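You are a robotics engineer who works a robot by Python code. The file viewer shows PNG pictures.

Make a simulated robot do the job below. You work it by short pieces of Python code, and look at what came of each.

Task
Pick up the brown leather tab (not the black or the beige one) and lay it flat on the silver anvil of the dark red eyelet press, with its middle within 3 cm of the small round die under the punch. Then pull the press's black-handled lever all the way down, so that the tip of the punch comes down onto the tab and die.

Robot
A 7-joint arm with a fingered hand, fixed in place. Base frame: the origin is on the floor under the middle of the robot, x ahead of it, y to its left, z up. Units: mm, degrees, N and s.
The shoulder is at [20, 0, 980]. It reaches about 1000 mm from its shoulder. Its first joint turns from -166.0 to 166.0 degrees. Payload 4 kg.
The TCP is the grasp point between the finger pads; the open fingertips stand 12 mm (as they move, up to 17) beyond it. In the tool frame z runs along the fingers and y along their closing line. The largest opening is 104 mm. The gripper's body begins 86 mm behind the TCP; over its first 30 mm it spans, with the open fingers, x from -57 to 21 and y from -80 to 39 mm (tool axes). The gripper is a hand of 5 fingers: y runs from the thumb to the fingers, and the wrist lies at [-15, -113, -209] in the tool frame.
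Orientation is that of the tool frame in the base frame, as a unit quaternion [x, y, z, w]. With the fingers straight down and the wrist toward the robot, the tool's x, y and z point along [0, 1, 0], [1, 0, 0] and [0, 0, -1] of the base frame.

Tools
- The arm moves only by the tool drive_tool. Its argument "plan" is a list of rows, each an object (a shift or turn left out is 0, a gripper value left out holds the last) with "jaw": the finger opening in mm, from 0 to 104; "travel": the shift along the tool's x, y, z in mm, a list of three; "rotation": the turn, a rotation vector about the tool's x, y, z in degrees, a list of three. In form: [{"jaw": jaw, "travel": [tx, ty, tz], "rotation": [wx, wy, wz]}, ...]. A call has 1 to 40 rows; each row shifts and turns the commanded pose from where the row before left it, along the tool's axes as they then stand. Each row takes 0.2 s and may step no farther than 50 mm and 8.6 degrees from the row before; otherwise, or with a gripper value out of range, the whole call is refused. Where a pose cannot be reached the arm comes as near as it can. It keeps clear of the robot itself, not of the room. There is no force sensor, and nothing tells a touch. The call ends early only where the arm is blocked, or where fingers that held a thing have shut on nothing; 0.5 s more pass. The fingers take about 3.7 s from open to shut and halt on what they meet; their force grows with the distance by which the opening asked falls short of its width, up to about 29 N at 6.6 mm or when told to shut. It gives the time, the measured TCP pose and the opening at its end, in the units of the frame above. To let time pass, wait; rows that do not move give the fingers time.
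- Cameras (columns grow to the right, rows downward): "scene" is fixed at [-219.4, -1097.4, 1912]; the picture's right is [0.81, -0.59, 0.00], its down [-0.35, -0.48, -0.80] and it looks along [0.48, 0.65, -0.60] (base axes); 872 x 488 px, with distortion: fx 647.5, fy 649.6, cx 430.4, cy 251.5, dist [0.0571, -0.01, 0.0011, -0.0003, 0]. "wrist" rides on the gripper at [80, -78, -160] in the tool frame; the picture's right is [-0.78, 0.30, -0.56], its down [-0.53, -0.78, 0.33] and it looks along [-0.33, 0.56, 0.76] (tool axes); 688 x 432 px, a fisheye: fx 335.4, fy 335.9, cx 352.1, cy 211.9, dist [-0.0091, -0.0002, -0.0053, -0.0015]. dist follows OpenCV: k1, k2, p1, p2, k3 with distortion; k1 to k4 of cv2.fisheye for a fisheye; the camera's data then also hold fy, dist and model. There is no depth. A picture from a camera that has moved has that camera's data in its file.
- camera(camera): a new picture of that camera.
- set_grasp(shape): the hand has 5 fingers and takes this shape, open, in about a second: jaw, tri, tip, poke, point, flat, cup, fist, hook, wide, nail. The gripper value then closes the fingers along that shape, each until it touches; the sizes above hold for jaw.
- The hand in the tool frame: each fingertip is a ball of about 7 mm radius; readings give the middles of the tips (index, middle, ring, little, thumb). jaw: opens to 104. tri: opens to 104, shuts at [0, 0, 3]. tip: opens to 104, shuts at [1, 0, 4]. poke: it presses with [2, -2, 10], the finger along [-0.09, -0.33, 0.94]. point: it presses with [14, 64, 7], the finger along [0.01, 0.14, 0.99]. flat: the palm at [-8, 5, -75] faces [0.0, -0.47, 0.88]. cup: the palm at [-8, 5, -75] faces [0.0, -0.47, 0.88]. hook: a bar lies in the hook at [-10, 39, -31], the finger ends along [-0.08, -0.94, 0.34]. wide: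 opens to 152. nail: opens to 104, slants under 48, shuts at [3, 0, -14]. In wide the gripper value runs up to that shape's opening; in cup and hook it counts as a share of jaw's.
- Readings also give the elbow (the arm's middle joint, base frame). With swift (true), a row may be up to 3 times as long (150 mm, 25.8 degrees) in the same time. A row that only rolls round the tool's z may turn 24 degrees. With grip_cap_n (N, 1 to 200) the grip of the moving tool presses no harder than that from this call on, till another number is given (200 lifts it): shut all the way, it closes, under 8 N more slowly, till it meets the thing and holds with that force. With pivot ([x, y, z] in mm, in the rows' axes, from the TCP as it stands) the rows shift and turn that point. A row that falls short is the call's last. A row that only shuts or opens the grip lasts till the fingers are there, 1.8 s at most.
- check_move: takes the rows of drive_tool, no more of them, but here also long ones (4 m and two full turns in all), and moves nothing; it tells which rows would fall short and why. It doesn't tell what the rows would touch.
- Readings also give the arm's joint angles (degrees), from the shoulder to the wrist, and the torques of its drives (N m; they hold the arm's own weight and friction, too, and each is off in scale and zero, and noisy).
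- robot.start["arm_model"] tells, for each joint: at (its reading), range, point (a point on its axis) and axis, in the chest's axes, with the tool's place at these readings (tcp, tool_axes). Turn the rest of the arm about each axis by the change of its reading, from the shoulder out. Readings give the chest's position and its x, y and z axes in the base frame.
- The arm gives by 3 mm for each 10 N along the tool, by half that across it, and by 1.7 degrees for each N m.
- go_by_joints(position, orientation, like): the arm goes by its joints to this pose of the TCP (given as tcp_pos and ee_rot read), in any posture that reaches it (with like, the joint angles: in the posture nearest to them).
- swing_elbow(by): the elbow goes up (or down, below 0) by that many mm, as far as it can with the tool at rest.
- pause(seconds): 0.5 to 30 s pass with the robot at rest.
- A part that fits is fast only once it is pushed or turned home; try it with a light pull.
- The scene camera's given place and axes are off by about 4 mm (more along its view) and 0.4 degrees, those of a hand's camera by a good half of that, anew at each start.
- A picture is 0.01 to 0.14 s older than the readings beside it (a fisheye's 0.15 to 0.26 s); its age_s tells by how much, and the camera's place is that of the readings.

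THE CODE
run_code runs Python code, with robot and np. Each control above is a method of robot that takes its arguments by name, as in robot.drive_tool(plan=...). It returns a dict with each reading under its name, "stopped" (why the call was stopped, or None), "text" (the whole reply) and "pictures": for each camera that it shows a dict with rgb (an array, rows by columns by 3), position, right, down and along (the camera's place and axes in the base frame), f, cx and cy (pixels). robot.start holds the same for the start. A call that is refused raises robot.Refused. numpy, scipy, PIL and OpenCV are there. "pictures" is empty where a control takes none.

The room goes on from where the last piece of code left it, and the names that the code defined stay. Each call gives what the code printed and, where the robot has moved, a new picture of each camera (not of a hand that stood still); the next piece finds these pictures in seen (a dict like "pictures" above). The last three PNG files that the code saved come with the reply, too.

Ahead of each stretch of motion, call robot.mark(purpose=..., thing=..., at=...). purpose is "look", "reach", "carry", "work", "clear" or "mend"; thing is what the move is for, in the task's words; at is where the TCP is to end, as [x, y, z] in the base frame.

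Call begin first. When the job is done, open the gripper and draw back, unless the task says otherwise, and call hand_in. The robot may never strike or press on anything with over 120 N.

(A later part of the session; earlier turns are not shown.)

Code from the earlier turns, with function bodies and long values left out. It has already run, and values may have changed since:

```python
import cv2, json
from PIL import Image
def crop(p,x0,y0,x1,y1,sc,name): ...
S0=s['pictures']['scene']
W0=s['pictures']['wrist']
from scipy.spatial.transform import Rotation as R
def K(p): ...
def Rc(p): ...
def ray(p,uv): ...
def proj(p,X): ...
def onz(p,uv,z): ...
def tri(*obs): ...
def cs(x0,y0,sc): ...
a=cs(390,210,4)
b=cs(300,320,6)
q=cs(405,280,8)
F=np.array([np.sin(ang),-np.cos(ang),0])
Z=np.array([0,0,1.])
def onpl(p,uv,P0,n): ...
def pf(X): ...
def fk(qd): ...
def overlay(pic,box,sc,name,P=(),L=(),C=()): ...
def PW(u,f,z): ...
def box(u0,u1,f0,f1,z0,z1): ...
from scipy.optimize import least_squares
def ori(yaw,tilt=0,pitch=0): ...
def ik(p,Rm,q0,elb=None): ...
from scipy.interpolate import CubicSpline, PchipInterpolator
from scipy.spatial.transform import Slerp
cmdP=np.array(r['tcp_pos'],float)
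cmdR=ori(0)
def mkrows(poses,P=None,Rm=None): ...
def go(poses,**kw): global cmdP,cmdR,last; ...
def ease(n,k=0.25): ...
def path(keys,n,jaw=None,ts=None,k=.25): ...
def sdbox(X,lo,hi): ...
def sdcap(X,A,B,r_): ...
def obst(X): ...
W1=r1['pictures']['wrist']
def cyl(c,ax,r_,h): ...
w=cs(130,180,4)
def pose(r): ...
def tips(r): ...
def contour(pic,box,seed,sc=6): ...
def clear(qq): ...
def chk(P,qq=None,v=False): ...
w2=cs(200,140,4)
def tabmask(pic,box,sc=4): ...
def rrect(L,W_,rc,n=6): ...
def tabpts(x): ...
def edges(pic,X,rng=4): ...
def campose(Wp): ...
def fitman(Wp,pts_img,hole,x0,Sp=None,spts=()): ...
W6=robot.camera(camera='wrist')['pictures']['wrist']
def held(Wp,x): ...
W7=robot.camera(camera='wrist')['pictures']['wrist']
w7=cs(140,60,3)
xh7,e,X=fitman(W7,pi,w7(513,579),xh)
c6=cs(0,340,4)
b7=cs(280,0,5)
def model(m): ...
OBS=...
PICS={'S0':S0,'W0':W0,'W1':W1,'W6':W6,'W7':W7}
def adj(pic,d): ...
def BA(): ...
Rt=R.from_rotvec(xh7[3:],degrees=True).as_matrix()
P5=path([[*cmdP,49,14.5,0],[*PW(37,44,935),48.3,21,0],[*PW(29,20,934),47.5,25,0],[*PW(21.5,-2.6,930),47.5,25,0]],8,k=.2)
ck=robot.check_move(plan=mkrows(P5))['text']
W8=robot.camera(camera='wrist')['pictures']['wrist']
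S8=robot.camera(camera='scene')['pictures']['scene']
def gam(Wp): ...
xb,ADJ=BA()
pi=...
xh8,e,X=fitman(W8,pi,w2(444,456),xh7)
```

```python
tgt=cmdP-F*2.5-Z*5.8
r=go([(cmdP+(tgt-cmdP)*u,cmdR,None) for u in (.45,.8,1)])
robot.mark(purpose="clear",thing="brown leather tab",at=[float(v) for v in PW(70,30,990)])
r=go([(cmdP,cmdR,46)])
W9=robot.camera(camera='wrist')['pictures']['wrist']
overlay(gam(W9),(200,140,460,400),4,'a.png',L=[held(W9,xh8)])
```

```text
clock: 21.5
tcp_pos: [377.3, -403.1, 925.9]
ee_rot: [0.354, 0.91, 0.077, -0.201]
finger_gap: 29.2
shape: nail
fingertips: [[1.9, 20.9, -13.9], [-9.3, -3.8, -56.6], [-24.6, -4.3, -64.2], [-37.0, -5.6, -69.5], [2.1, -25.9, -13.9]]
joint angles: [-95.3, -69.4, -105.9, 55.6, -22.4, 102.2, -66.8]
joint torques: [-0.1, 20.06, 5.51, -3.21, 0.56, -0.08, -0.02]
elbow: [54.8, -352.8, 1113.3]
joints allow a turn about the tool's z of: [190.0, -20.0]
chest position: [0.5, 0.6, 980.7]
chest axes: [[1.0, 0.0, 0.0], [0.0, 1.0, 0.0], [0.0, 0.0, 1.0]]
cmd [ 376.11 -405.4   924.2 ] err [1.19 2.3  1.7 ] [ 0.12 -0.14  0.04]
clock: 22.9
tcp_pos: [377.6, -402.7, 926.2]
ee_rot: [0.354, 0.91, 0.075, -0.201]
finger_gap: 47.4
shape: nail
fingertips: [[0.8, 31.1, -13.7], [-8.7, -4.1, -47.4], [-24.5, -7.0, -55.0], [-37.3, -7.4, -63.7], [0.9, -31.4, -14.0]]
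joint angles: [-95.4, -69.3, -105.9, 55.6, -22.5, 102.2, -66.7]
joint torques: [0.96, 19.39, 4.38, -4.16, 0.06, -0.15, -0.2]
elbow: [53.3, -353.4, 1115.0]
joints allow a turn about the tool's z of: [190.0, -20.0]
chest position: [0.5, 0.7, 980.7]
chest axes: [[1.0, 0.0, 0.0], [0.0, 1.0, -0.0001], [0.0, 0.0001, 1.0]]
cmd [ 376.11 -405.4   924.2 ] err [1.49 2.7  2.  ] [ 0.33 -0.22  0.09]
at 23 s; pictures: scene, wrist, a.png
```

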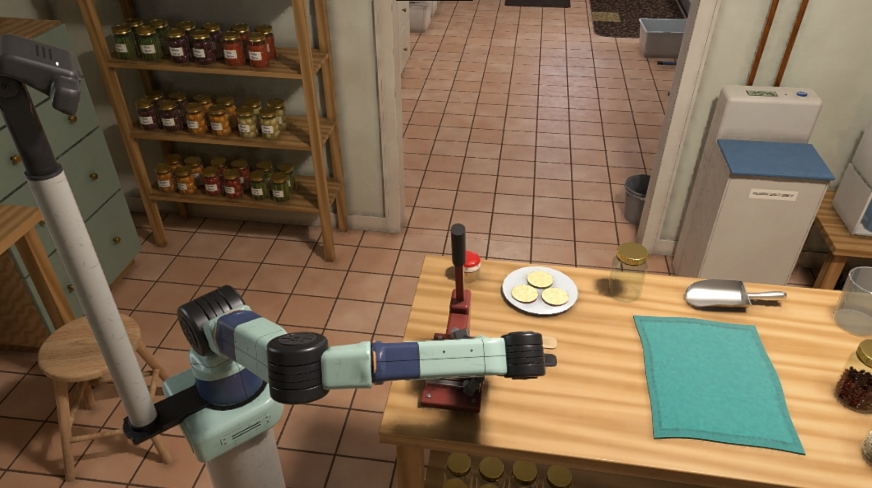

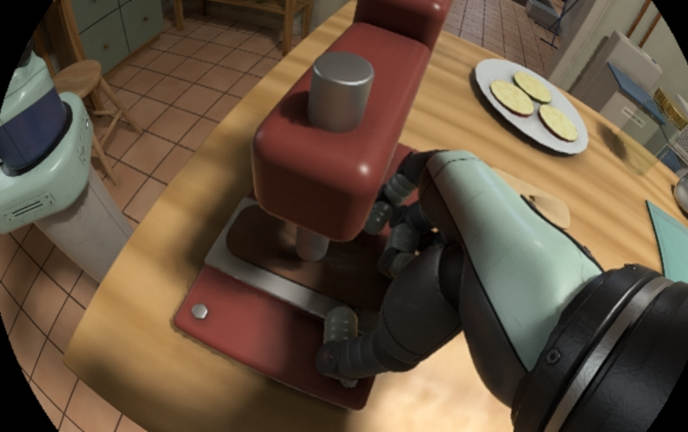

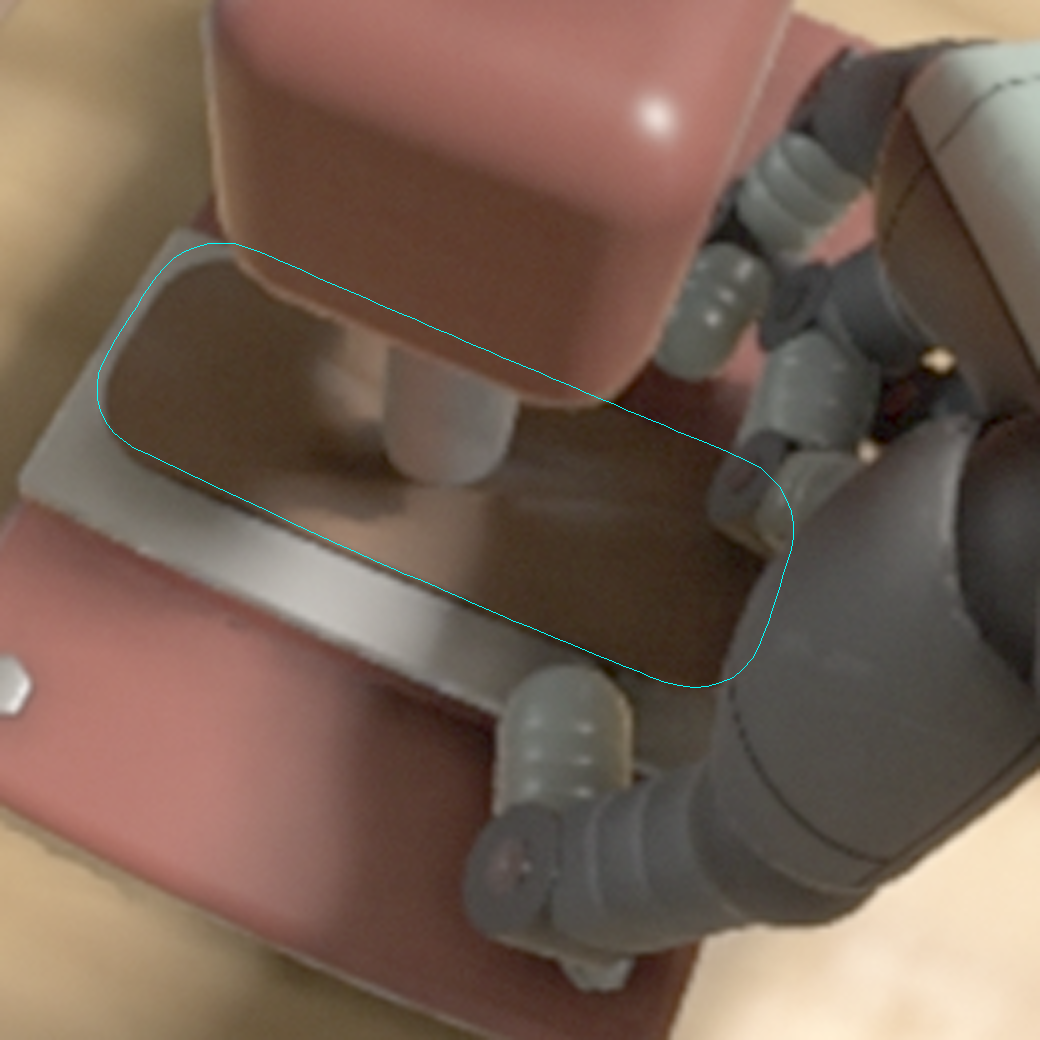

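```python
from scipy.spatial.transform import RotationSpline
D=np.array([358.0,-391.3,928.]);ang=np.radians(-44.5)
U=np.array([np.cos(ang),np.sin(ang),0]);F=np.array([np.sin(ang),-np.cos(ang),0])
S0a=adj(S0,ADJ['S0']);W0a=adj(W0,ADJ['W0'])
for n,v in [('lever root',(610,207)),('lever mid',(800,270)),('handle start',(995,338)),('handle far',(1110,380))]: print(n,pf(onpl(W0a,b(*v),D,U)))
print([pf(onpl(S0a,a(272,77),D+F*f,F)) for f in (-20,-10,0)])
PV=np.array([0,-90.,1048]);TH0=19.5
def lev(th): 
    th=np.radians(th);return F*np.sin(th)+Z*np.cos(th),F*np.cos(th)-Z*np.sin(th)
def gp(th,phi=35,rr=195,deep=8,back=0):
    e,d=lev(th);ph=np.radians(phi);z=np.cos(ph)*U+np.sin(ph)*d;y=-np.cos(ph)*d+np.sin(ph)*U
    return PW(*PV)+e*rr+z*(deep-back),np.array([np.cross(y,z),y,z]).T
def path2(keys,n,jaw=None,k=.2,ts=None):
    Ps=np.array([x[0] for x in keys]);Rs=R.from_matrix([x[1] for x in keys])
    if ts is None:
        d=np.hypot(np.linalg.norm(np.diff(Ps,axis=0),axis=1),4*np.degrees((Rs[:-1].inv()*Rs[1:]).magnitude()));ts=np.r_[0,np.cumsum(d)]/d.sum()
    sp=CubicSpline(ts,Ps,bc_type='natural');rs=RotationSpline(ts,Rs)
    return [(sp(u),rs(min(u,ts[-1])).as_matrix(),jaw) for u in ease(n,k)]
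for phi in (25,35,45):
    pp,Rp=gp(TH0,phi,back=65)
    sl=Slerp([0,1],R.from_matrix([cmdR,Rp]));m=lambda u:sl(u).as_matrix()
    up=[(cmdP+Z*7+U*1,cmdR,None),(cmdP+Z*18+U*7,cmdR,None)]
    P6=up+path2([(up[-1][0],cmdR),(PW(46,25,962),m(.02)),(PW(35,100,1010),m(.17)),(PW(-50,105,1120),m(.55)),(PW(-95,15,1210),m(.87)),(pp,Rp)],24,k=.12)
    print(phi,pf(pp));qq=chk(P6)
    PL=[(*gp(th,phi),None) for th in np.arange(TH0,100,8)]
    for p_,R_,j in PL: qq,e=ik(p_,R_,qq)
    print(qq,fk(qq)[2][3])
    print(robot.check_move(plan=mkrows(P6+PL))['text'])
```

```text
lever root [  -0.    -87.29 1057.08]
lever mid [  -0.    -64.34 1126.86]
handle start [  -0.    -40.9  1188.64]
handle far [  -0.    -26.75 1221.74]
[array([  -1.56,  -20.  , 1275.13]), array([  -0.63,  -10.  , 1282.  ]), array([   0.3 ,   -0.  , 1288.86])]
25 [ -51.66  -47.62 1239.86]
{'fore': ('head', 89), 'wrist': ('head', 122), 'flange': ('head', 47), 'cam': ('head', 63), 'hand': ('head', 7)} [ 17. -25. -22. 125. -17. -16. -63.] 27.214755057029265 6.116812274301096
[ 31.58  31.27 -47.31 129.28 -20.27 -84.83  41.1 ] [ 188.06 -103.28 1304.84]
would fall short: row 34, 35, 36, 37 (row 34: joint 2, 5 at its end (1 is at the shoulder); short by 16.0 mm and 4.0 degrees; another posture of the arm reaches the last pose)
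fingertips at the last pose, as now bent (base frame): [[289.0, -472.0, 1045.0], [253.0, -446.0, 1026.0], [235.0, -451.0, 1024.0], [222.0, -455.0, 1026.0], [277.0, -447.0, 989.0]]
35 [ -46.69  -55.73 1242.73]
{'fore': ('head', 89), 'wrist': ('head', 122), 'flange': ('head', 47), 'cam': ('head', 63), 'hand': ('head', 7)} [ 64. -23.  20. 122. -16. -11. -47.] 27.50651642528379 6.254751235623288
[ 68.17  16.55  -6.67 127.97 -33.91 -62.38  30.11] [  60.31 -100.49 1344.29]
every row is in reach
fingertips at the last pose, as now bent (base frame): [[292.0, -475.0, 1044.0], [253.0, -448.0, 1033.0], [236.0, -454.0, 1033.0], [222.0, -458.0, 1035.0], [273.0, -444.0, 994.0]]
45 [ -40.31  -62.9  1245.27]
{'fore': ('head', 89), 'wrist': ('head', 122), 'flange': ('head', 47), 'cam': ('head', 63), 'hand': ('head', 7)} [  43.  -18.   12.  117. -102.   21.   37.] 28.107621551587396 6.41994170744751
[ -38.67  -61.6   -86.38  124.91 -164.     24.8   113.81] [-241.02 -208.88 1160.75]
every row is in reach
fingertips at the last pose, as now bent (base frame): [[296.0, -478.0, 1040.0], [256.0, -452.0, 1038.0], [239.0, -458.0, 1039.0], [226.0, -463.0, 1042.0], [270.0, -442.0, 997.0]]
at 23 s; pictures: scene, wrist
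```

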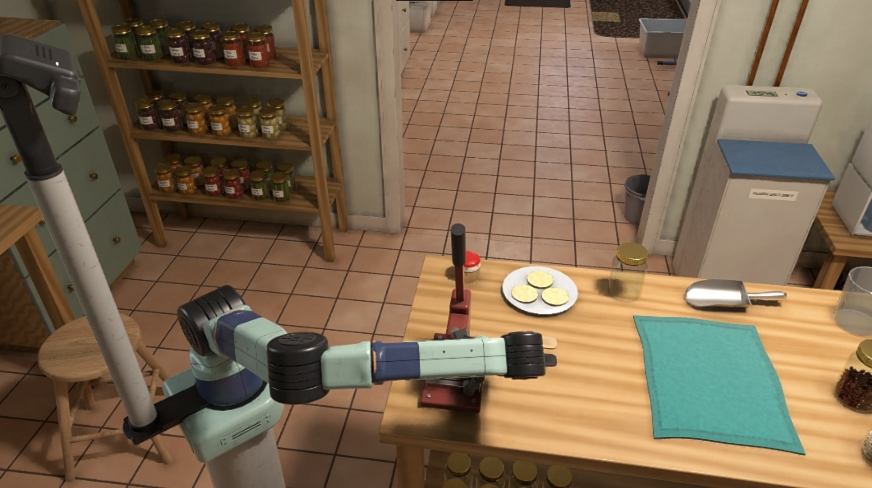

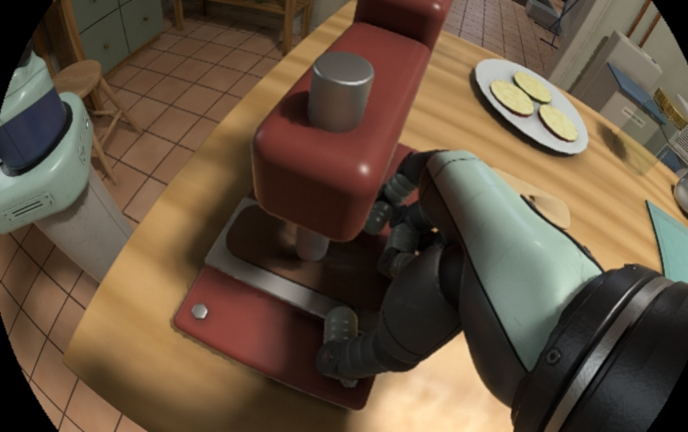

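```python
def dik(P,qq):
    out=[];qq=np.array(qq,float)
    for p_,R_,j in P:
        for it in range(30):
            pp,RR,pts,axs=fk(qq);e=np.r_[p_-pp,200*R.from_matrix(R_@RR.T).as_rotvec()]
            if np.linalg.norm(e)<.05:break
            e*=min(1,4/np.linalg.norm(e));J=np.vstack([np.cross(axs,pp-pts).T,200*axs.T])
            qq=qq+np.degrees(J.T@np.linalg.solve(J@J.T+4*np.eye(6),e))
        out.append(qq.copy())
    return np.array(out)
def route(phi,back=65):
    pp,Rp=gp(TH0,phi,back=back)
    sl=Slerp([0,1],R.from_matrix([cmdR,Rp]));m=lambda u:sl(u).as_matrix()
    up=[(cmdP+Z*7+U*1,cmdR,None),(cmdP+Z*18+U*7,cmdR,None)]
    return up+path2([(up[-1][0],cmdR),(PW(46,25,962),m(.02)),(PW(35,100,1010),m(.17)),(PW(-50,105,1120),m(.55)),(PW(-95,15,1210),m(.87)),(pp,Rp)],22,k=.12)
for phi in (15,25,35,45,55):
    P6=route(phi);PL=[(*gp(th,phi),None) for th in np.arange(TH0,100,8)]
    Q=dik(P6+PL,last['joint angles']);print(phi)
    for i in (8,14,18,21,23,24,26,28,30,32,34): print('  ',i,Q[i].round(),fk(Q[i])[2][3].round())
```

```text
15
   8 [-74. -59. -96.  62. -23.  91. -80.] [ -71. -312. 1177.]
   14 [-34. -55. -66.  99. -20.  53. -85.] [-237. -175. 1198.]
   18 [-18. -56. -49. 118. -23.  25. -80.] [-280. -100. 1190.]
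   21 [-15. -45. -47. 125. -24.  -4. -77.] [-239.  -68. 1250.]
   23 [-15. -38. -48. 126. -23. -14. -77.] [-208.  -59. 1278.]
   24 [-31. -36. -64. 118. -28. -16. -76.] [-173. -116. 1286.]
   26 [-35. -47. -71. 121. -28. -21. -73.] [-210. -160. 1237.]
   28 [-37. -59. -76. 123. -29. -27. -70.] [-239. -198. 1175.]
   30 [-40. -71. -82. 125. -30. -32. -67.] [-257. -229. 1104.]
   32 [-42. -83. -87. 127. -32. -38. -63.] [-262. -251. 1025.]
   34 [-44. -96. -92. 129. -35. -44. -59.] [-253. -261.  943.]
25
   8 [-73. -57. -96.  63. -23.  90. -78.] [ -71. -307. 1185.]
   14 [-31. -50. -65. 101. -22.  50. -79.] [-229. -151. 1224.]
   18 [-10. -48. -45. 120. -27.  21. -69.] [-256.  -49. 1236.]
   21 [  8. -31. -30. 125. -24.  -7. -61.] [-175.   28. 1305.]
   23 [ 18. -25. -21. 125. -18. -16. -62.] [-131.   48. 1325.]
   24 [  5. -16. -40. 119. -30. -21. -52.] [ -83.    8. 1346.]
   26 [ -4. -16. -56. 121. -37. -30. -33.] [ -84.   -7. 1345.]
   28 [-15. -12. -77. 123. -40. -43. -16.] [ -55.  -20. 1352.]
   30 [ -37.  -20. -100.  125.  -37.  -48.  -13.] [ -85.  -78. 1337.]
   32 [ -45.  -33. -108.  127.  -33.  -52.  -14.] [-128. -147. 1298.]
   34 [ -50.  -46. -113.  129.  -31.  -58.  -13.] [-154. -209. 1245.]
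35
   8 [-73. -56. -97.  64. -24.  89. -76.] [ -70. -302. 1192.]
   14 [-28. -45. -64. 103. -24.  48. -72.] [-216. -126. 1250.]
   18 [  0. -39. -37. 120. -32.  19. -56.] [-220.    2. 1275.]
   21 [ 44. -25.   0. 123. -29.  -5. -41.] [ -96.  111. 1324.]
   23 [ 65. -24.  21. 122. -18. -11. -45.] [ -43.  138. 1328.]
   24 [ 67. -13.  18. 117. -21. -17. -46.] [ -15.   80. 1350.]
   26 [ 59. -11.   3. 119. -34. -24. -22.] [ -15.   60. 1354.]
   28 [ 60.  -6.  -4. 121. -40. -33.  -3.] [  -1.   35. 1358.]
   30 [ 62.   0.  -8. 124. -40. -43.  10.] [  20.   -1. 1360.]
   32 [ 64.   8. -10. 126. -38. -53.  21.] [  43.  -47. 1356.]
   34 [ 67.  17.  -8. 128. -34. -63.  31.] [  63. -100. 1344.]
45
   8 [-73. -55. -98.  65. -25.  88. -74.] [ -68. -297. 1200.]
   14 [-25. -39. -62. 103. -26.  46. -65.] [-197. -101. 1275.]
   18 [ 11. -33. -27. 119. -40.  21. -39.] [-181.   39. 1300.]
   21 [ 69. -26.  25. 119. -59.   3.  -0.] [ -39.  153. 1323.]
   23 [ 95. -31.  45. 117. -55.  -3.   6.] [  37.  196. 1305.]
   24 [116. -29.  57. 114. -49. -14.   1.] [  99.  164. 1313.]
   26 [112. -20.  50. 116. -49. -18.   7.] [  67.  119. 1338.]
   28 [110. -12.  44. 118. -50. -23.  16.] [  47.   75. 1352.]
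   30 [110.  -4.  41. 120. -49. -29.  22.] [  30.   26. 1359.]
   32 [111.   5.  40. 123. -46. -35.  26.] [   8.  -30. 1359.]
   34 [111.  15.  40. 125. -43. -41.  29.] [ -16.  -93. 1347.]
55
   8 [-74. -53. -99.  66. -26.  87. -72.] [ -65. -292. 1208.]
   14 [-22. -33. -60. 103. -29.  46. -58.] [-173.  -78. 1298.]
   18 [ 15. -28. -19. 117. -53.  30. -21.] [-154.   46. 1315.]
   21 [ 30. -17.   4. 113. -81.  34.  16.] [ -78.   56. 1343.]
   23 [ 30. -12.   8. 110. -89.  39.  24.] [ -50.   40. 1351.]
   24 [ 34.  -9.   2. 110. -98.  30.  32.] [ -27.   32. 1356.]
   26 [ 37. -10.  -5. 112. -94.  17.  41.] [ -32.   40. 1354.]
   28 [  37.   -9.  -16.  113. -107.    4.   66.] [ -26.   35. 1356.]
   30 [ -16.  -16.  -70.  116. -134.    5.   96.] [ -82.  -30. 1345.]
   32 [ -32.  -32.  -83.  118. -137.    9.   99.] [-151. -108. 1302.]
   34 [ -38.  -50.  -88.  120. -140.   14.  101.] [-208. -178. 1226.]
at 23 s; pictures: none, as the robot has not moved
```

```python
def ikj1(p,Rm,q0,j1):
    def f(q):
        pp,RR,pts,_=fk(q);return [*(pp-p),*(200*R.from_matrix(RR@Rm.T).as_rotvec()),q[0]-j1]
    o=least_squares(f,q0);return o.x,np.linalg.norm(o.fun)
for phi in (25,30):
  P6=route(phi);Q=dik(P6,last['joint angles']);pp,Rp=gp(TH0,phi,back=70)
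  PL=[(*gp(th,phi),None) for th in np.arange(TH0,100,8)]
  for j1 in (-20,0,20,40):
    qt,e=ikj1(pp,Rp,np.array([j1,-30,j1-35,125,-20,-15,-60.]),j1);QQ=dik(PL,qt)
    print(phi,qt.round(),round(e,2),fk(qt)[2][3].round(),'|',QQ[0].round(),QQ[5].round(),QQ[-1].round())
    for i0 in (8,10):
        qs=np.linspace(Q[i0],qt,30);cl=min((min(clear(x),key=lambda v:v[2]) for x in qs),key=lambda v:v[2])
        print('     ',i0,cl,[pf(fk(x)[0]).round().tolist() for x in qs[::7]])
print('mast',[onz(S0,(148,425),z).round() for z in (760,800)])
```

```text
25 [ -20.  -38.  -41.  125.   44.  -22. -138.] 0.0 [-199.  -80. 1280.] | [ -36.  -39.  -60.  119.   32.  -22. -135.] [ -43.  -76.  -67.  124.   21.  -30. -123.] [ -46. -114.  -74.  129.    7.  -37. -110.]
      8 ('hand', 'handle', -11) [[18.0, 118.0, 1032.0], [35.0, 33.0, 1144.0], [16.0, -32.0, 1249.0], [-16.0, -65.0, 1291.0], [-50.0, -55.0, 1252.0]]
      10 ('hand', 'handle', -11) [[-7.0, 124.0, 1066.0], [9.0, 33.0, 1162.0], [-3.0, -32.0, 1244.0], [-24.0, -62.0, 1277.0], [-51.0, -54.0, 1249.0]]
25 [   0.  -30.  -32.  125.   14.  -15. -100.] 0.0 [-168.    0. 1311.] | [-22. -27. -56. 119.   2. -18. -95.] [-37. -58. -75. 124.  -3. -27. -84.] [-42. -93. -86. 129. -12. -38. -73.]
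      8 ('hand', 'handle', 4) [[18.0, 118.0, 1032.0], [18.0, 79.0, 1148.0], [-7.0, 26.0, 1245.0], [-34.0, -28.0, 1281.0], [-53.0, -50.0, 1249.0]]
      10 ('hand', 'handle', 7) [[-7.0, 124.0, 1066.0], [-6.0, 73.0, 1164.0], [-22.0, 18.0, 1238.0], [-39.0, -29.0, 1266.0], [-54.0, -50.0, 1246.0]]
25 [ 20. -25. -19. 125. -18. -15. -61.] 0.0 [-132.   55. 1324.] | [  7. -15. -38. 119. -32. -22. -50.] [ -3.   6. -77. 124. -40. -59.   6.] [ 28.  34. -52. 129. -19. -86.  44.]
      8 ('hand', 'handle', 49) [[18.0, 118.0, 1032.0], [5.0, 127.0, 1159.0], [-28.0, 91.0, 1265.0], [-51.0, 21.0, 1300.0], [-56.0, -43.0, 1253.0]]
      10 ('hand', 'handle', 46) [[-7.0, 124.0, 1066.0], [-18.0, 116.0, 1175.0], [-40.0, 75.0, 1256.0], [-54.0, 13.0, 1282.0], [-56.0, -43.0, 1249.0]]
25 [ 40. -23.  -5. 125. -38. -20. -36.] 0.0 [ -95.   97. 1329.] | [ 40. -12. -11. 119. -41. -27. -34.] [ 45.   2. -26. 124. -40. -56.   2.] [ 53.  24. -23. 129. -25. -80.  30.]
      8 ('hand', 'head', 57) [[18.0, 118.0, 1032.0], [-8.0, 164.0, 1179.0], [-56.0, 138.0, 1306.0], [-74.0, 47.0, 1341.0], [-58.0, -41.0, 1259.0]]
      10 ('hand', 'handle', 74) [[-7.0, 124.0, 1066.0], [-31.0, 149.0, 1195.0], [-64.0, 115.0, 1294.0], [-72.0, 37.0, 1318.0], [-58.0, -41.0, 1255.0]]
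30 [ -20.  -35.  -38.  124.   54.  -28. -145.] 0.0 [-182.  -74. 1293.] | [ -34.  -34.  -57.  118.   40.  -25. -138.] [ -42.  -68.  -67.  123.   28.  -32. -122.] [ -45. -106.  -75.  129.   14.  -38. -107.]
      8 ('hand', 'handle', -12) [[18.0, 118.0, 1033.0], [38.0, 22.0, 1160.0], [17.0, -47.0, 1276.0], [-13.0, -78.0, 1313.0], [-47.0, -61.0, 1256.0]]
      10 ('hand', 'handle', -11) [[-7.0, 124.0, 1067.0], [12.0, 22.0, 1176.0], [0.0, -48.0, 1266.0], [-20.0, -75.0, 1296.0], [-48.0, -60.0, 1253.0]]
30 [   0.  -28.  -28.  124.   41.  -18. -123.] 0.0 [-157.    0. 1316.] | [ -21.  -25.  -53.  118.   23.  -19. -113.] [-37. -57. -72. 123.  15. -28. -99.] [-42. -94. -81. 129.   4. -37. -87.]
      8 ('hand', 'handle', -2) [[18.0, 118.0, 1033.0], [18.0, 55.0, 1171.0], [-12.0, -11.0, 1283.0], [-38.0, -62.0, 1314.0], [-51.0, -60.0, 1256.0]]
      10 ('hand', 'handle', 0) [[-7.0, 124.0, 1067.0], [-6.0, 49.0, 1183.0], [-24.0, -18.0, 1269.0], [-40.0, -60.0, 1293.0], [-51.0, -59.0, 1252.0]]
30 [ 20. -24. -15. 124.  17. -14. -94.] 0.0 [-127.   53. 1327.] | [ -2. -17. -41. 118.  -1. -17. -81.] [-31. -40. -77. 123. -11. -27. -60.] [-41. -71. -92. 129. -15. -39. -50.]
      8 ('hand', 'handle', 39) [[18.0, 118.0, 1033.0], [2.0, 94.0, 1181.0], [-38.0, 36.0, 1292.0], [-58.0, -33.0, 1317.0], [-54.0, -56.0, 1256.0]]
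      10 ('hand', 'handle', 34) [[-7.0, 124.0, 1067.0], [-21.0, 83.0, 1191.0], [-46.0, 23.0, 1276.0], [-57.0, -34.0, 1294.0], [-54.0, -55.0, 1252.0]]
30 [ 40. -23.  -1. 124. -13. -13. -59.] 0.0 [ -94.   96. 1330.] | [ 32. -13. -14. 118. -24. -19. -50.] [ 28.  -1. -41. 123. -40. -46.   2.] [ 40.  24. -38. 129. -28. -75.  37.]
      8 ('hand', 'head', 56) [[18.0, 118.0, 1033.0], [-14.0, 139.0, 1191.0], [-64.0, 92.0, 1313.0], [-79.0, 6.0, 1336.0], [-57.0, -51.0, 1259.0]]
      10 ('hand', 'handle', 75) [[-7.0, 124.0, 1067.0], [-36.0, 122.0, 1203.0], [-69.0, 72.0, 1296.0], [-75.0, 0.0, 1312.0], [-56.0, -50.0, 1254.0]]
mast [array([-167.,    9.,  760.]), array([-169.,  -29.,  800.])]
at 23 s; pictures: none, as the robot has not moved
```

```python
PHI=28
pp,Rp=gp(TH0,PHI,back=70)
sl=Slerp([0,1],R.from_matrix([cmdR,Rp]));m=lambda u:sl(u).as_matrix()
up=[(cmdP+Z*8+U*1-F*1.5,cmdR,None),(cmdP+Z*19+U*7-F*1,cmdR,None)]
P6=up+path2([(up[-1][0],cmdR),(PW(46,25,962),m(.02)),(PW(35,100,1010),m(.17)),(PW(-5,125,1065),m(.35))],8,k=.15)
qe=chk(P6);ck=robot.check_move(plan=mkrows(P6))['text'];assert 'every row' in ck
robot.mark(purpose="clear",thing="brown leather tab",at=[float(v) for v in P6[-1][0]])
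r=go(P6)
W10=robot.camera(camera='wrist')['pictures']['wrist'];Image.fromarray(cv2.resize(W10['rgb'],None,fx=2,fy=2)).save('a.png')
qt,e=ikj1(pp,Rp,np.array([35,-23,-5,125,-25,-15,-50.]),36)
qs=np.linspace(np.array(r['joint angles']),qt,30);cl=min((min(clear(x),key=lambda v:v[2]) for x in qs),key=lambda v:v[2]);print(qt,e,cl)
robot.mark(purpose="reach",thing="black-handled lever",at=[float(v) for v in gp(TH0,PHI)[0]])
assert cl[2]>40
r=last=robot.go_by_joints(position=[float(v) for v in pp],orientation=[float(v) for v in R.from_matrix(Rp).as_quat()],like=[float(v) for v in qt]);print(r['text'])
cmdP,cmdR=pp,Rp
```

```text
{'fore': ('head', 89), 'wrist': ('head', 122), 'flange': ('head', 47), 'cam': ('head', 62), 'hand': ('head', 6)} [-62. -53. -89.  74. -23.  80. -78.] 34.34570243652501 6.970951207983071
clock: 25.4
tcp_pos: [267.3, -474.4, 1066.8]
ee_rot: [0.471, 0.875, -0.063, 0.092]
finger_gap: 46.2
shape: nail
fingertips: [[0.8, 31.1, -13.7], [-8.7, -4.1, -47.4], [-24.5, -7.0, -55.0], [-36.3, -7.9, -61.5], [1.6, -31.0, -15.1]]
joint angles: [-61.3, -52.2, -89.6, 74.4, -21.9, 79.1, -78.9]
joint torques: [0.39, 16.25, 6.7, -5.56, 0.73, -0.54, -0.02]
elbow: [-124.8, -266.0, 1211.2]
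joints allow a turn about the tool's z of: [100.0, -60.0]
chest position: [0.5, 0.6, 980.7]
chest axes: [[1.0, 0.0, 0.0], [0.0, 1.0, 0.0], [0.0, 0.0, 1.0]]
cmd [ 266.82 -476.95 1065.  ] err [0.48 2.55 1.8 ] [-0.06 -0.12  0.12]
[ 36.   -23.4   -5.44 124.51 -20.17 -14.9  -53.09] 3.694449831617061e-10 ('hand', 'handle', 71)
clock: 29.8
tcp_pos: [354.4, -316.5, 1241.6]
ee_rot: [0.531, 0.543, -0.295, 0.58]
finger_gap: 46.2
shape: nail
fingertips: [[0.8, 31.1, -13.7], [-8.7, -4.1, -47.4], [-24.5, -7.0, -55.0], [-36.3, -7.9, -61.5], [1.6, -31.0, -15.1]]
joint angles: [36.5, -23.4, -5.0, 124.6, -19.8, -15.1, -53.4]
joint torques: [0.58, -0.83, -0.02, -10.83, 0.27, -1.35, 0.04]
elbow: [-99.1, 91.3, 1331.1]
chest position: [0.5, 0.6, 980.7]
chest axes: [[1.0, 0.0, 0.0], [0.0, 1.0, 0.0], [0.0, 0.0, 1.0]]
at 30 s; pictures: scene, wrist, a.png
```

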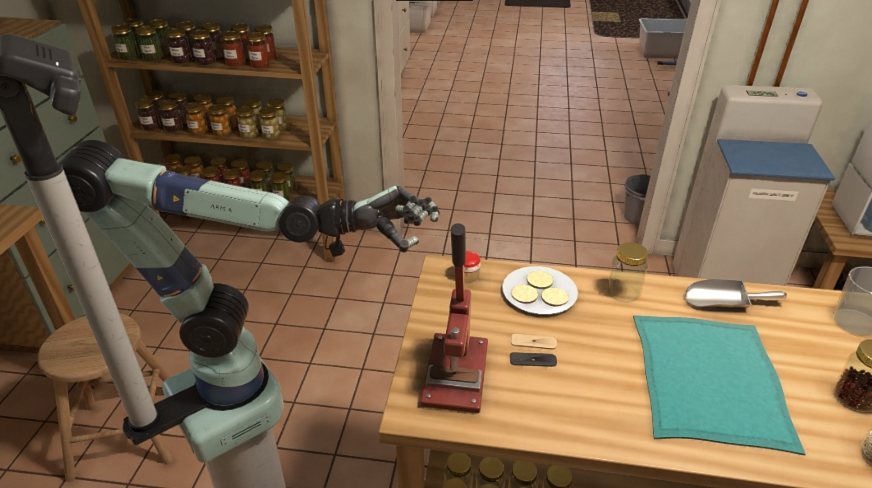

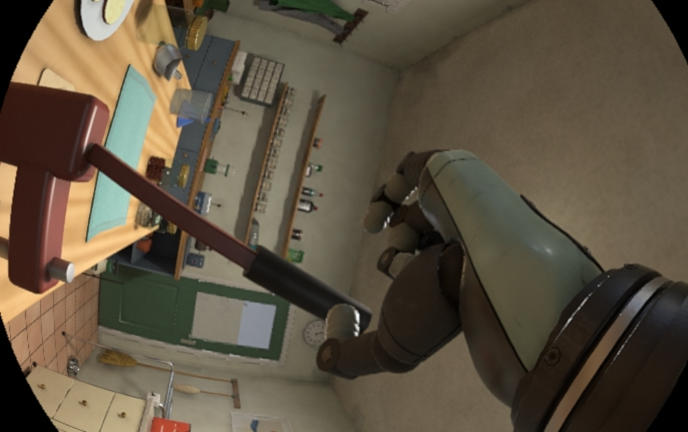

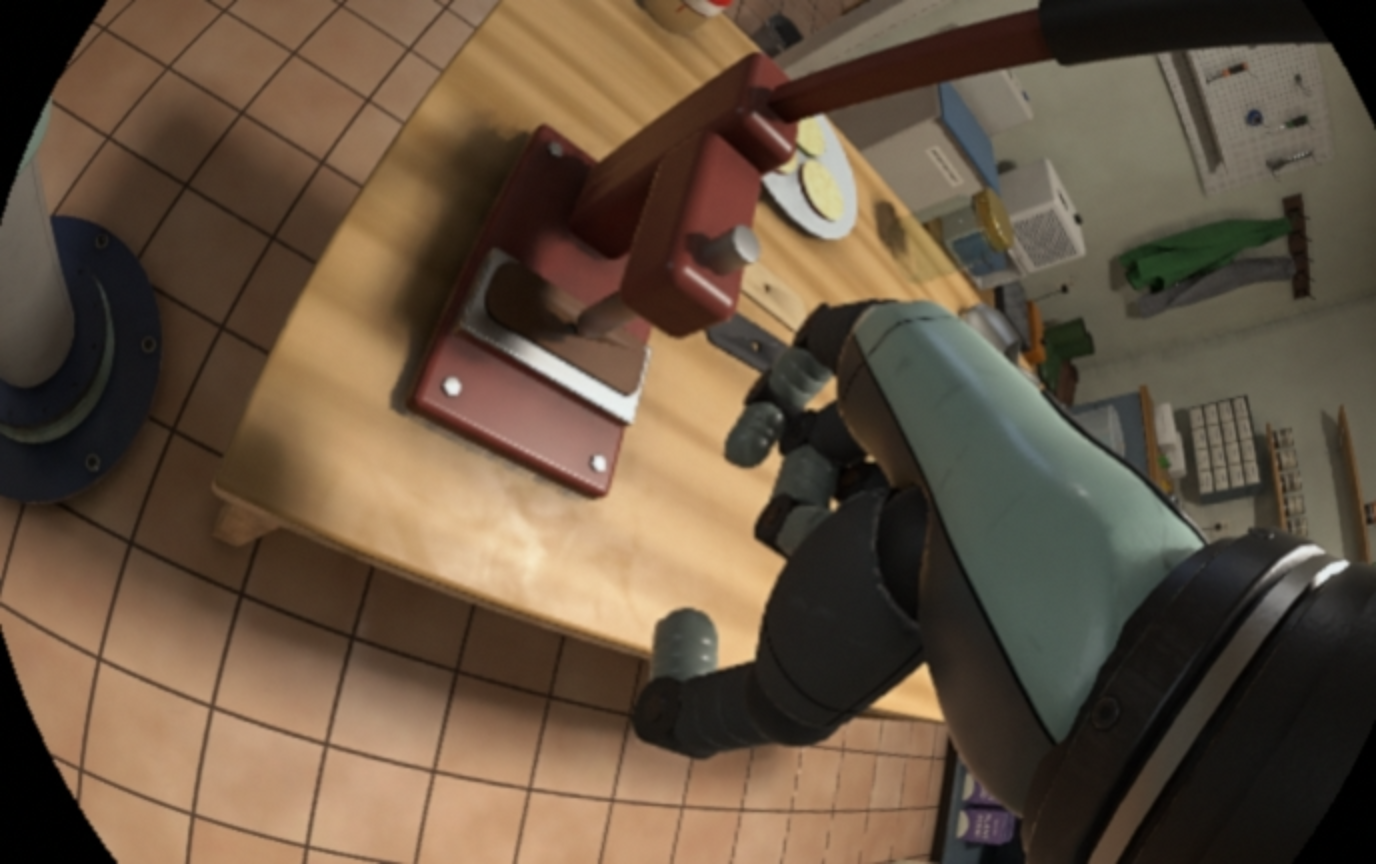

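```python
r=last=robot.set_grasp(shape='jaw');print(r['text'])
W11=robot.camera(camera='wrist')['pictures']['wrist'];S11=robot.camera(camera='scene')['pictures']['scene']
e,d=lev(TH0);O=PW(*PV)
overlay(gam(W11),(0,70,400,360),3,'a.png',L=[np.linspace(O,O+e*245,20)],P=[O,PW(0,0,1056)])
crop(gam(W11),0,70,200,310,5,'b.png');crop(S11,405,280,505,420,8,'c.png')
```

```text
clock: 30.6
tcp_pos: [354.9, -316.6, 1241.3]
ee_rot: [0.531, 0.543, -0.295, 0.58]
finger_gap: 94.4
shape: jaw
fingertips: [[6.2, 57.0, 2.0], [-10.2, 55.0, 4.2], [-28.5, 53.1, 0.2], [-43.2, 47.2, -14.5], [1.0, -59.2, 2.2]]
joint angles: [36.6, -23.3, -4.9, 124.5, -19.7, -15.0, -53.5]
joint torques: [-0.08, -2.02, -0.24, -10.43, 0.14, -1.5, 0.06]
elbow: [-99.1, 91.3, 1331.1]
chest position: [0.5, 0.6, 980.7]
chest axes: [[1.0, 0.0, 0.0], [0.0, 1.0, 0.0], [0.0, 0.0, 1.0]]
at 31 s; pictures: scene, wrist, a.png, b.png, c.png
```

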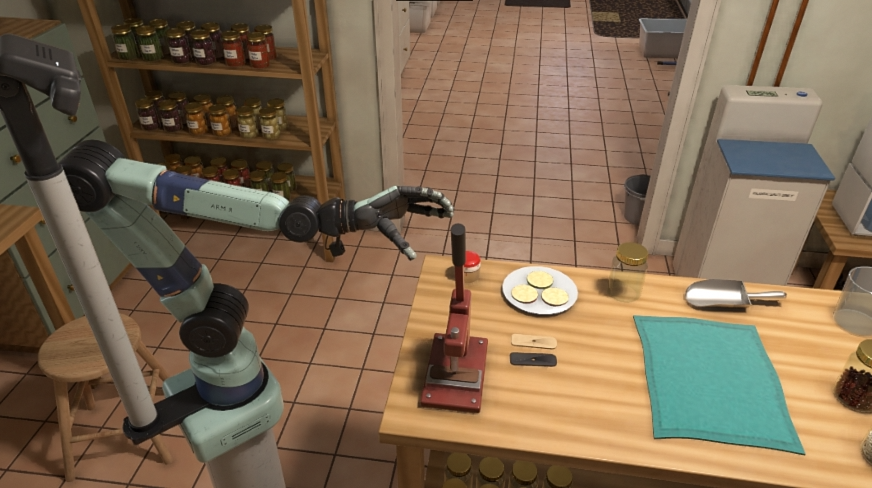

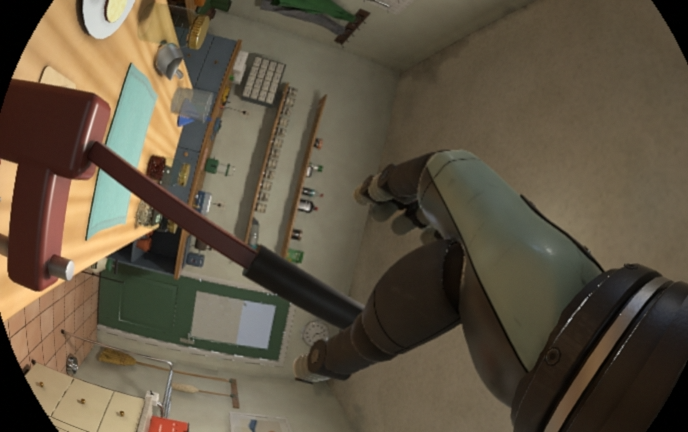

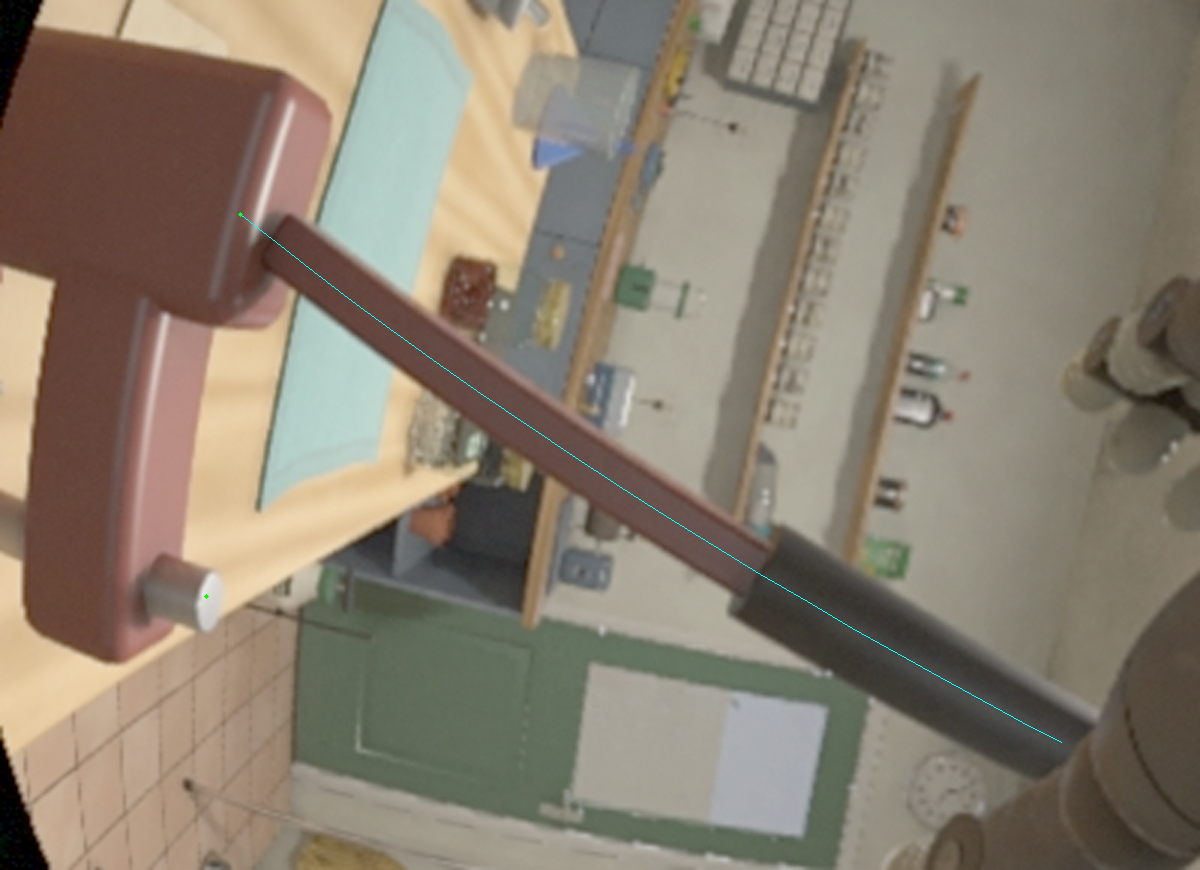

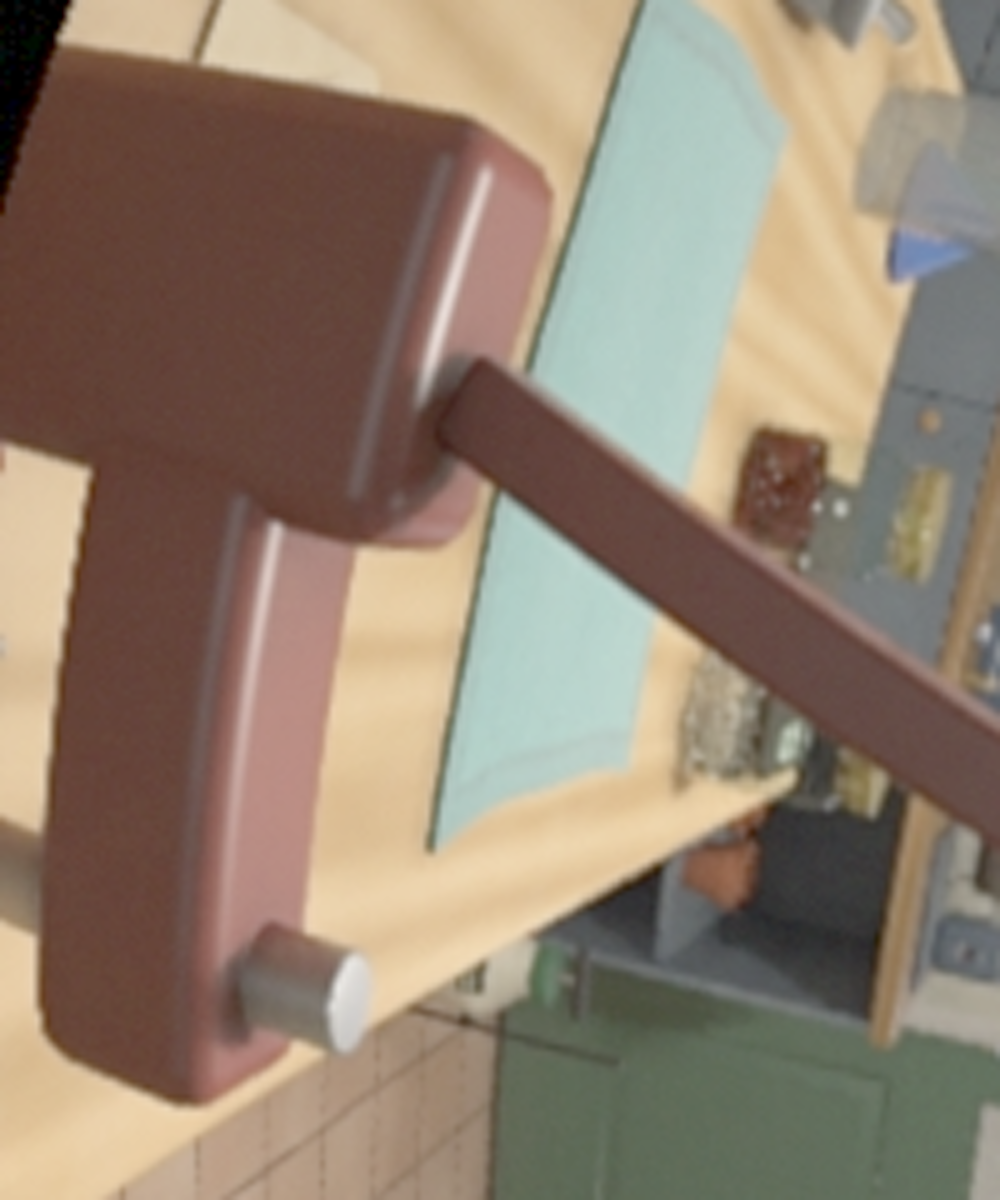

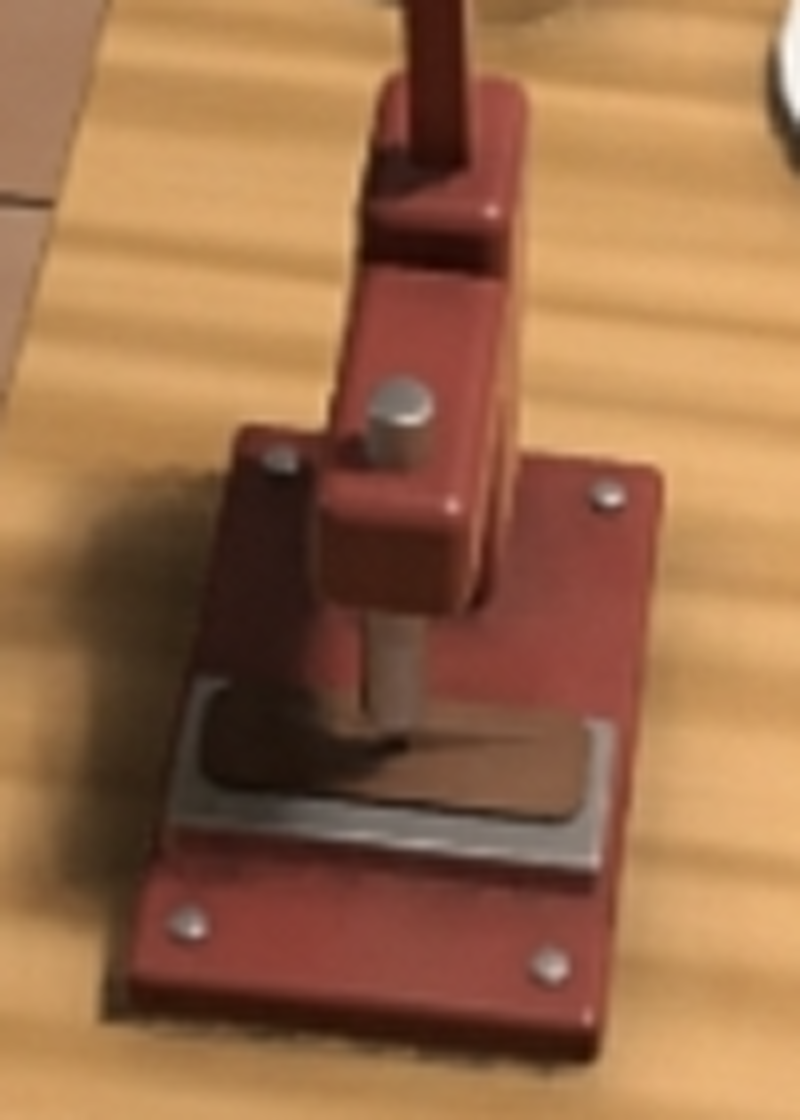

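```python
l5=cs(0,70,5);l3=cs(0,70,3)
for u in [l5(480,362),l5(436,432),l3(768,553),l3(742,594)]: print(pf(onpl(W11,u,D-U*6.5,U)))
for u in [l3(783,527),l3(730,610),l3(1095,716),l3(1035,778),l5(349,1002)]: print(pf(onpl(W11,u,D,U)))
print(tri((W11,l3(757,568)),(W10,(527,14))),pf(tri((W11,l3(757,568)),(S0a,a(276,208)))[0]))
print('tab hole',pf(onz(S0a,q(396,746),932)),'die',pf(onz(S0a,q(392,767),929)))
PV=np.array([0,-86.,1060]);TH0=19.7;RRd=182
PG=path2([(cmdP,cmdR),gp(TH0,PHI,RRd,deep=10)],6,jaw=60)
PL=[(*gp(th,PHI,RRd,deep=10),None) for th in np.arange(TH0,100,4)]
print(robot.check_move(plan=mkrows(PG+PL))['text'])
```

```text
[  -6.5   -91.76 1064.68]
[  -6.5   -81.29 1060.37]
[  -6.5   -44.73 1193.85]
[  -6.5   -34.24 1189.92]
[  -0.    -50.28 1196.78]
[   0.    -28.44 1188.53]
[  -0.    -16.53 1286.59]
[  -0.      2.7  1274.17]
[   0.      1.04 1056.91]
(array([ 384.7, -361.3, 1194.1]), [1.5, 1.5]) [   0.2   -38.61 1191.7 ]
tab hole [  0.05  -5.19 932.  ] die [ -0.42  -0.77 929.  ]
every row is in reach
fingertips at the last pose, as now bent (base frame): [[319.0, -486.0, 1073.0], [309.0, -499.0, 1071.0], [295.0, -508.0, 1068.0], [271.0, -507.0, 1071.0], [288.0, -439.0, 972.0]]
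at 31 s; pictures: scene, wrist
```

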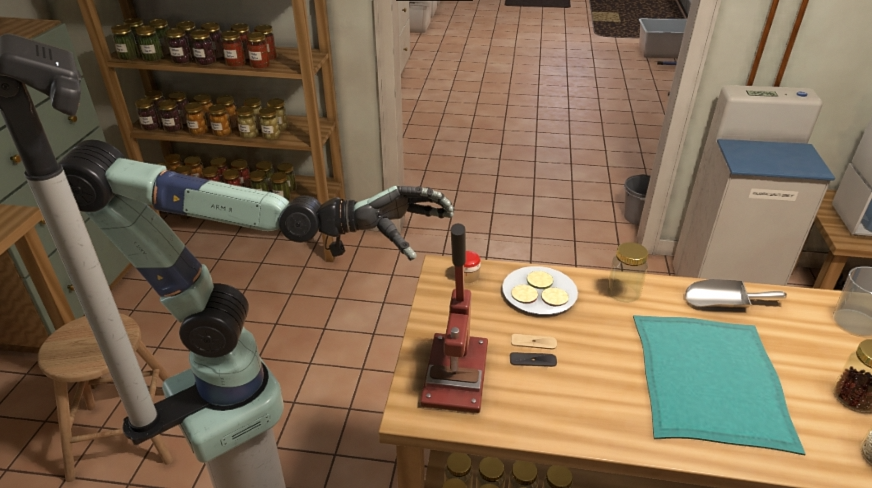

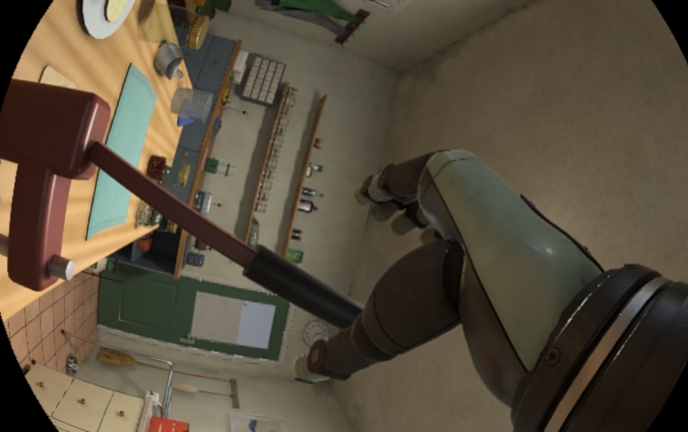

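```python
PV=np.array([0,-87.,1062]);TH0=20.;RRd=180
PG=path2([(cmdP,cmdR),gp(TH0,PHI,RRd,deep=11)],6,jaw=50)
robot.mark(purpose="reach",thing="black-handled lever",at=[float(v) for v in PG[-1][0]])
r=go(PG+[(PG[-1][0],PG[-1][1],0)],grip_cap_n=25)
W12=robot.camera(camera='wrist')['pictures']['wrist'];S12=robot.camera(camera='scene')['pictures']['scene']
crop(gam(W12),200,120,500,400,3,'a.png');crop(gam(S12),380,170,520,320,6,'b.png')
```

```text
clock: 35.1
tcp_pos: [379.4, -387.6, 1229.8]
ee_rot: [0.533, 0.545, -0.294, 0.577]
finger_gap: 10.3
shape: jaw
fingertips: [[4.6, 9.5, 3.1], [-10.0, 7.5, 3.2], [-27.0, 12.7, 0.6], [-42.5, 17.7, -11.9], [0.0, -10.6, 1.9]]
joint angles: [29.6, -11.7, -17.9, 117.8, -31.1, -21.7, -44.4]
joint torques: [-2.43, -6.29, 2.23, -10.27, 0.21, -2.07, 0.37]
elbow: [-45.3, 38.0, 1351.8]
joints allow a turn about the tool's z of: [270.0, -10.0]
chest position: [0.6, 0.3, 980.7]
chest axes: [[1.0, 0.0, -0.0001], [0.0, 1.0, 0.0003], [0.0001, -0.0003, 1.0]]
cmd [ 379.35 -383.43 1229.38] err [ 0.05 -4.17  0.42] [ 0.31 -0.03 -0.4 ]
at 35 s; pictures: scene, wrist, a.png, b.png
```

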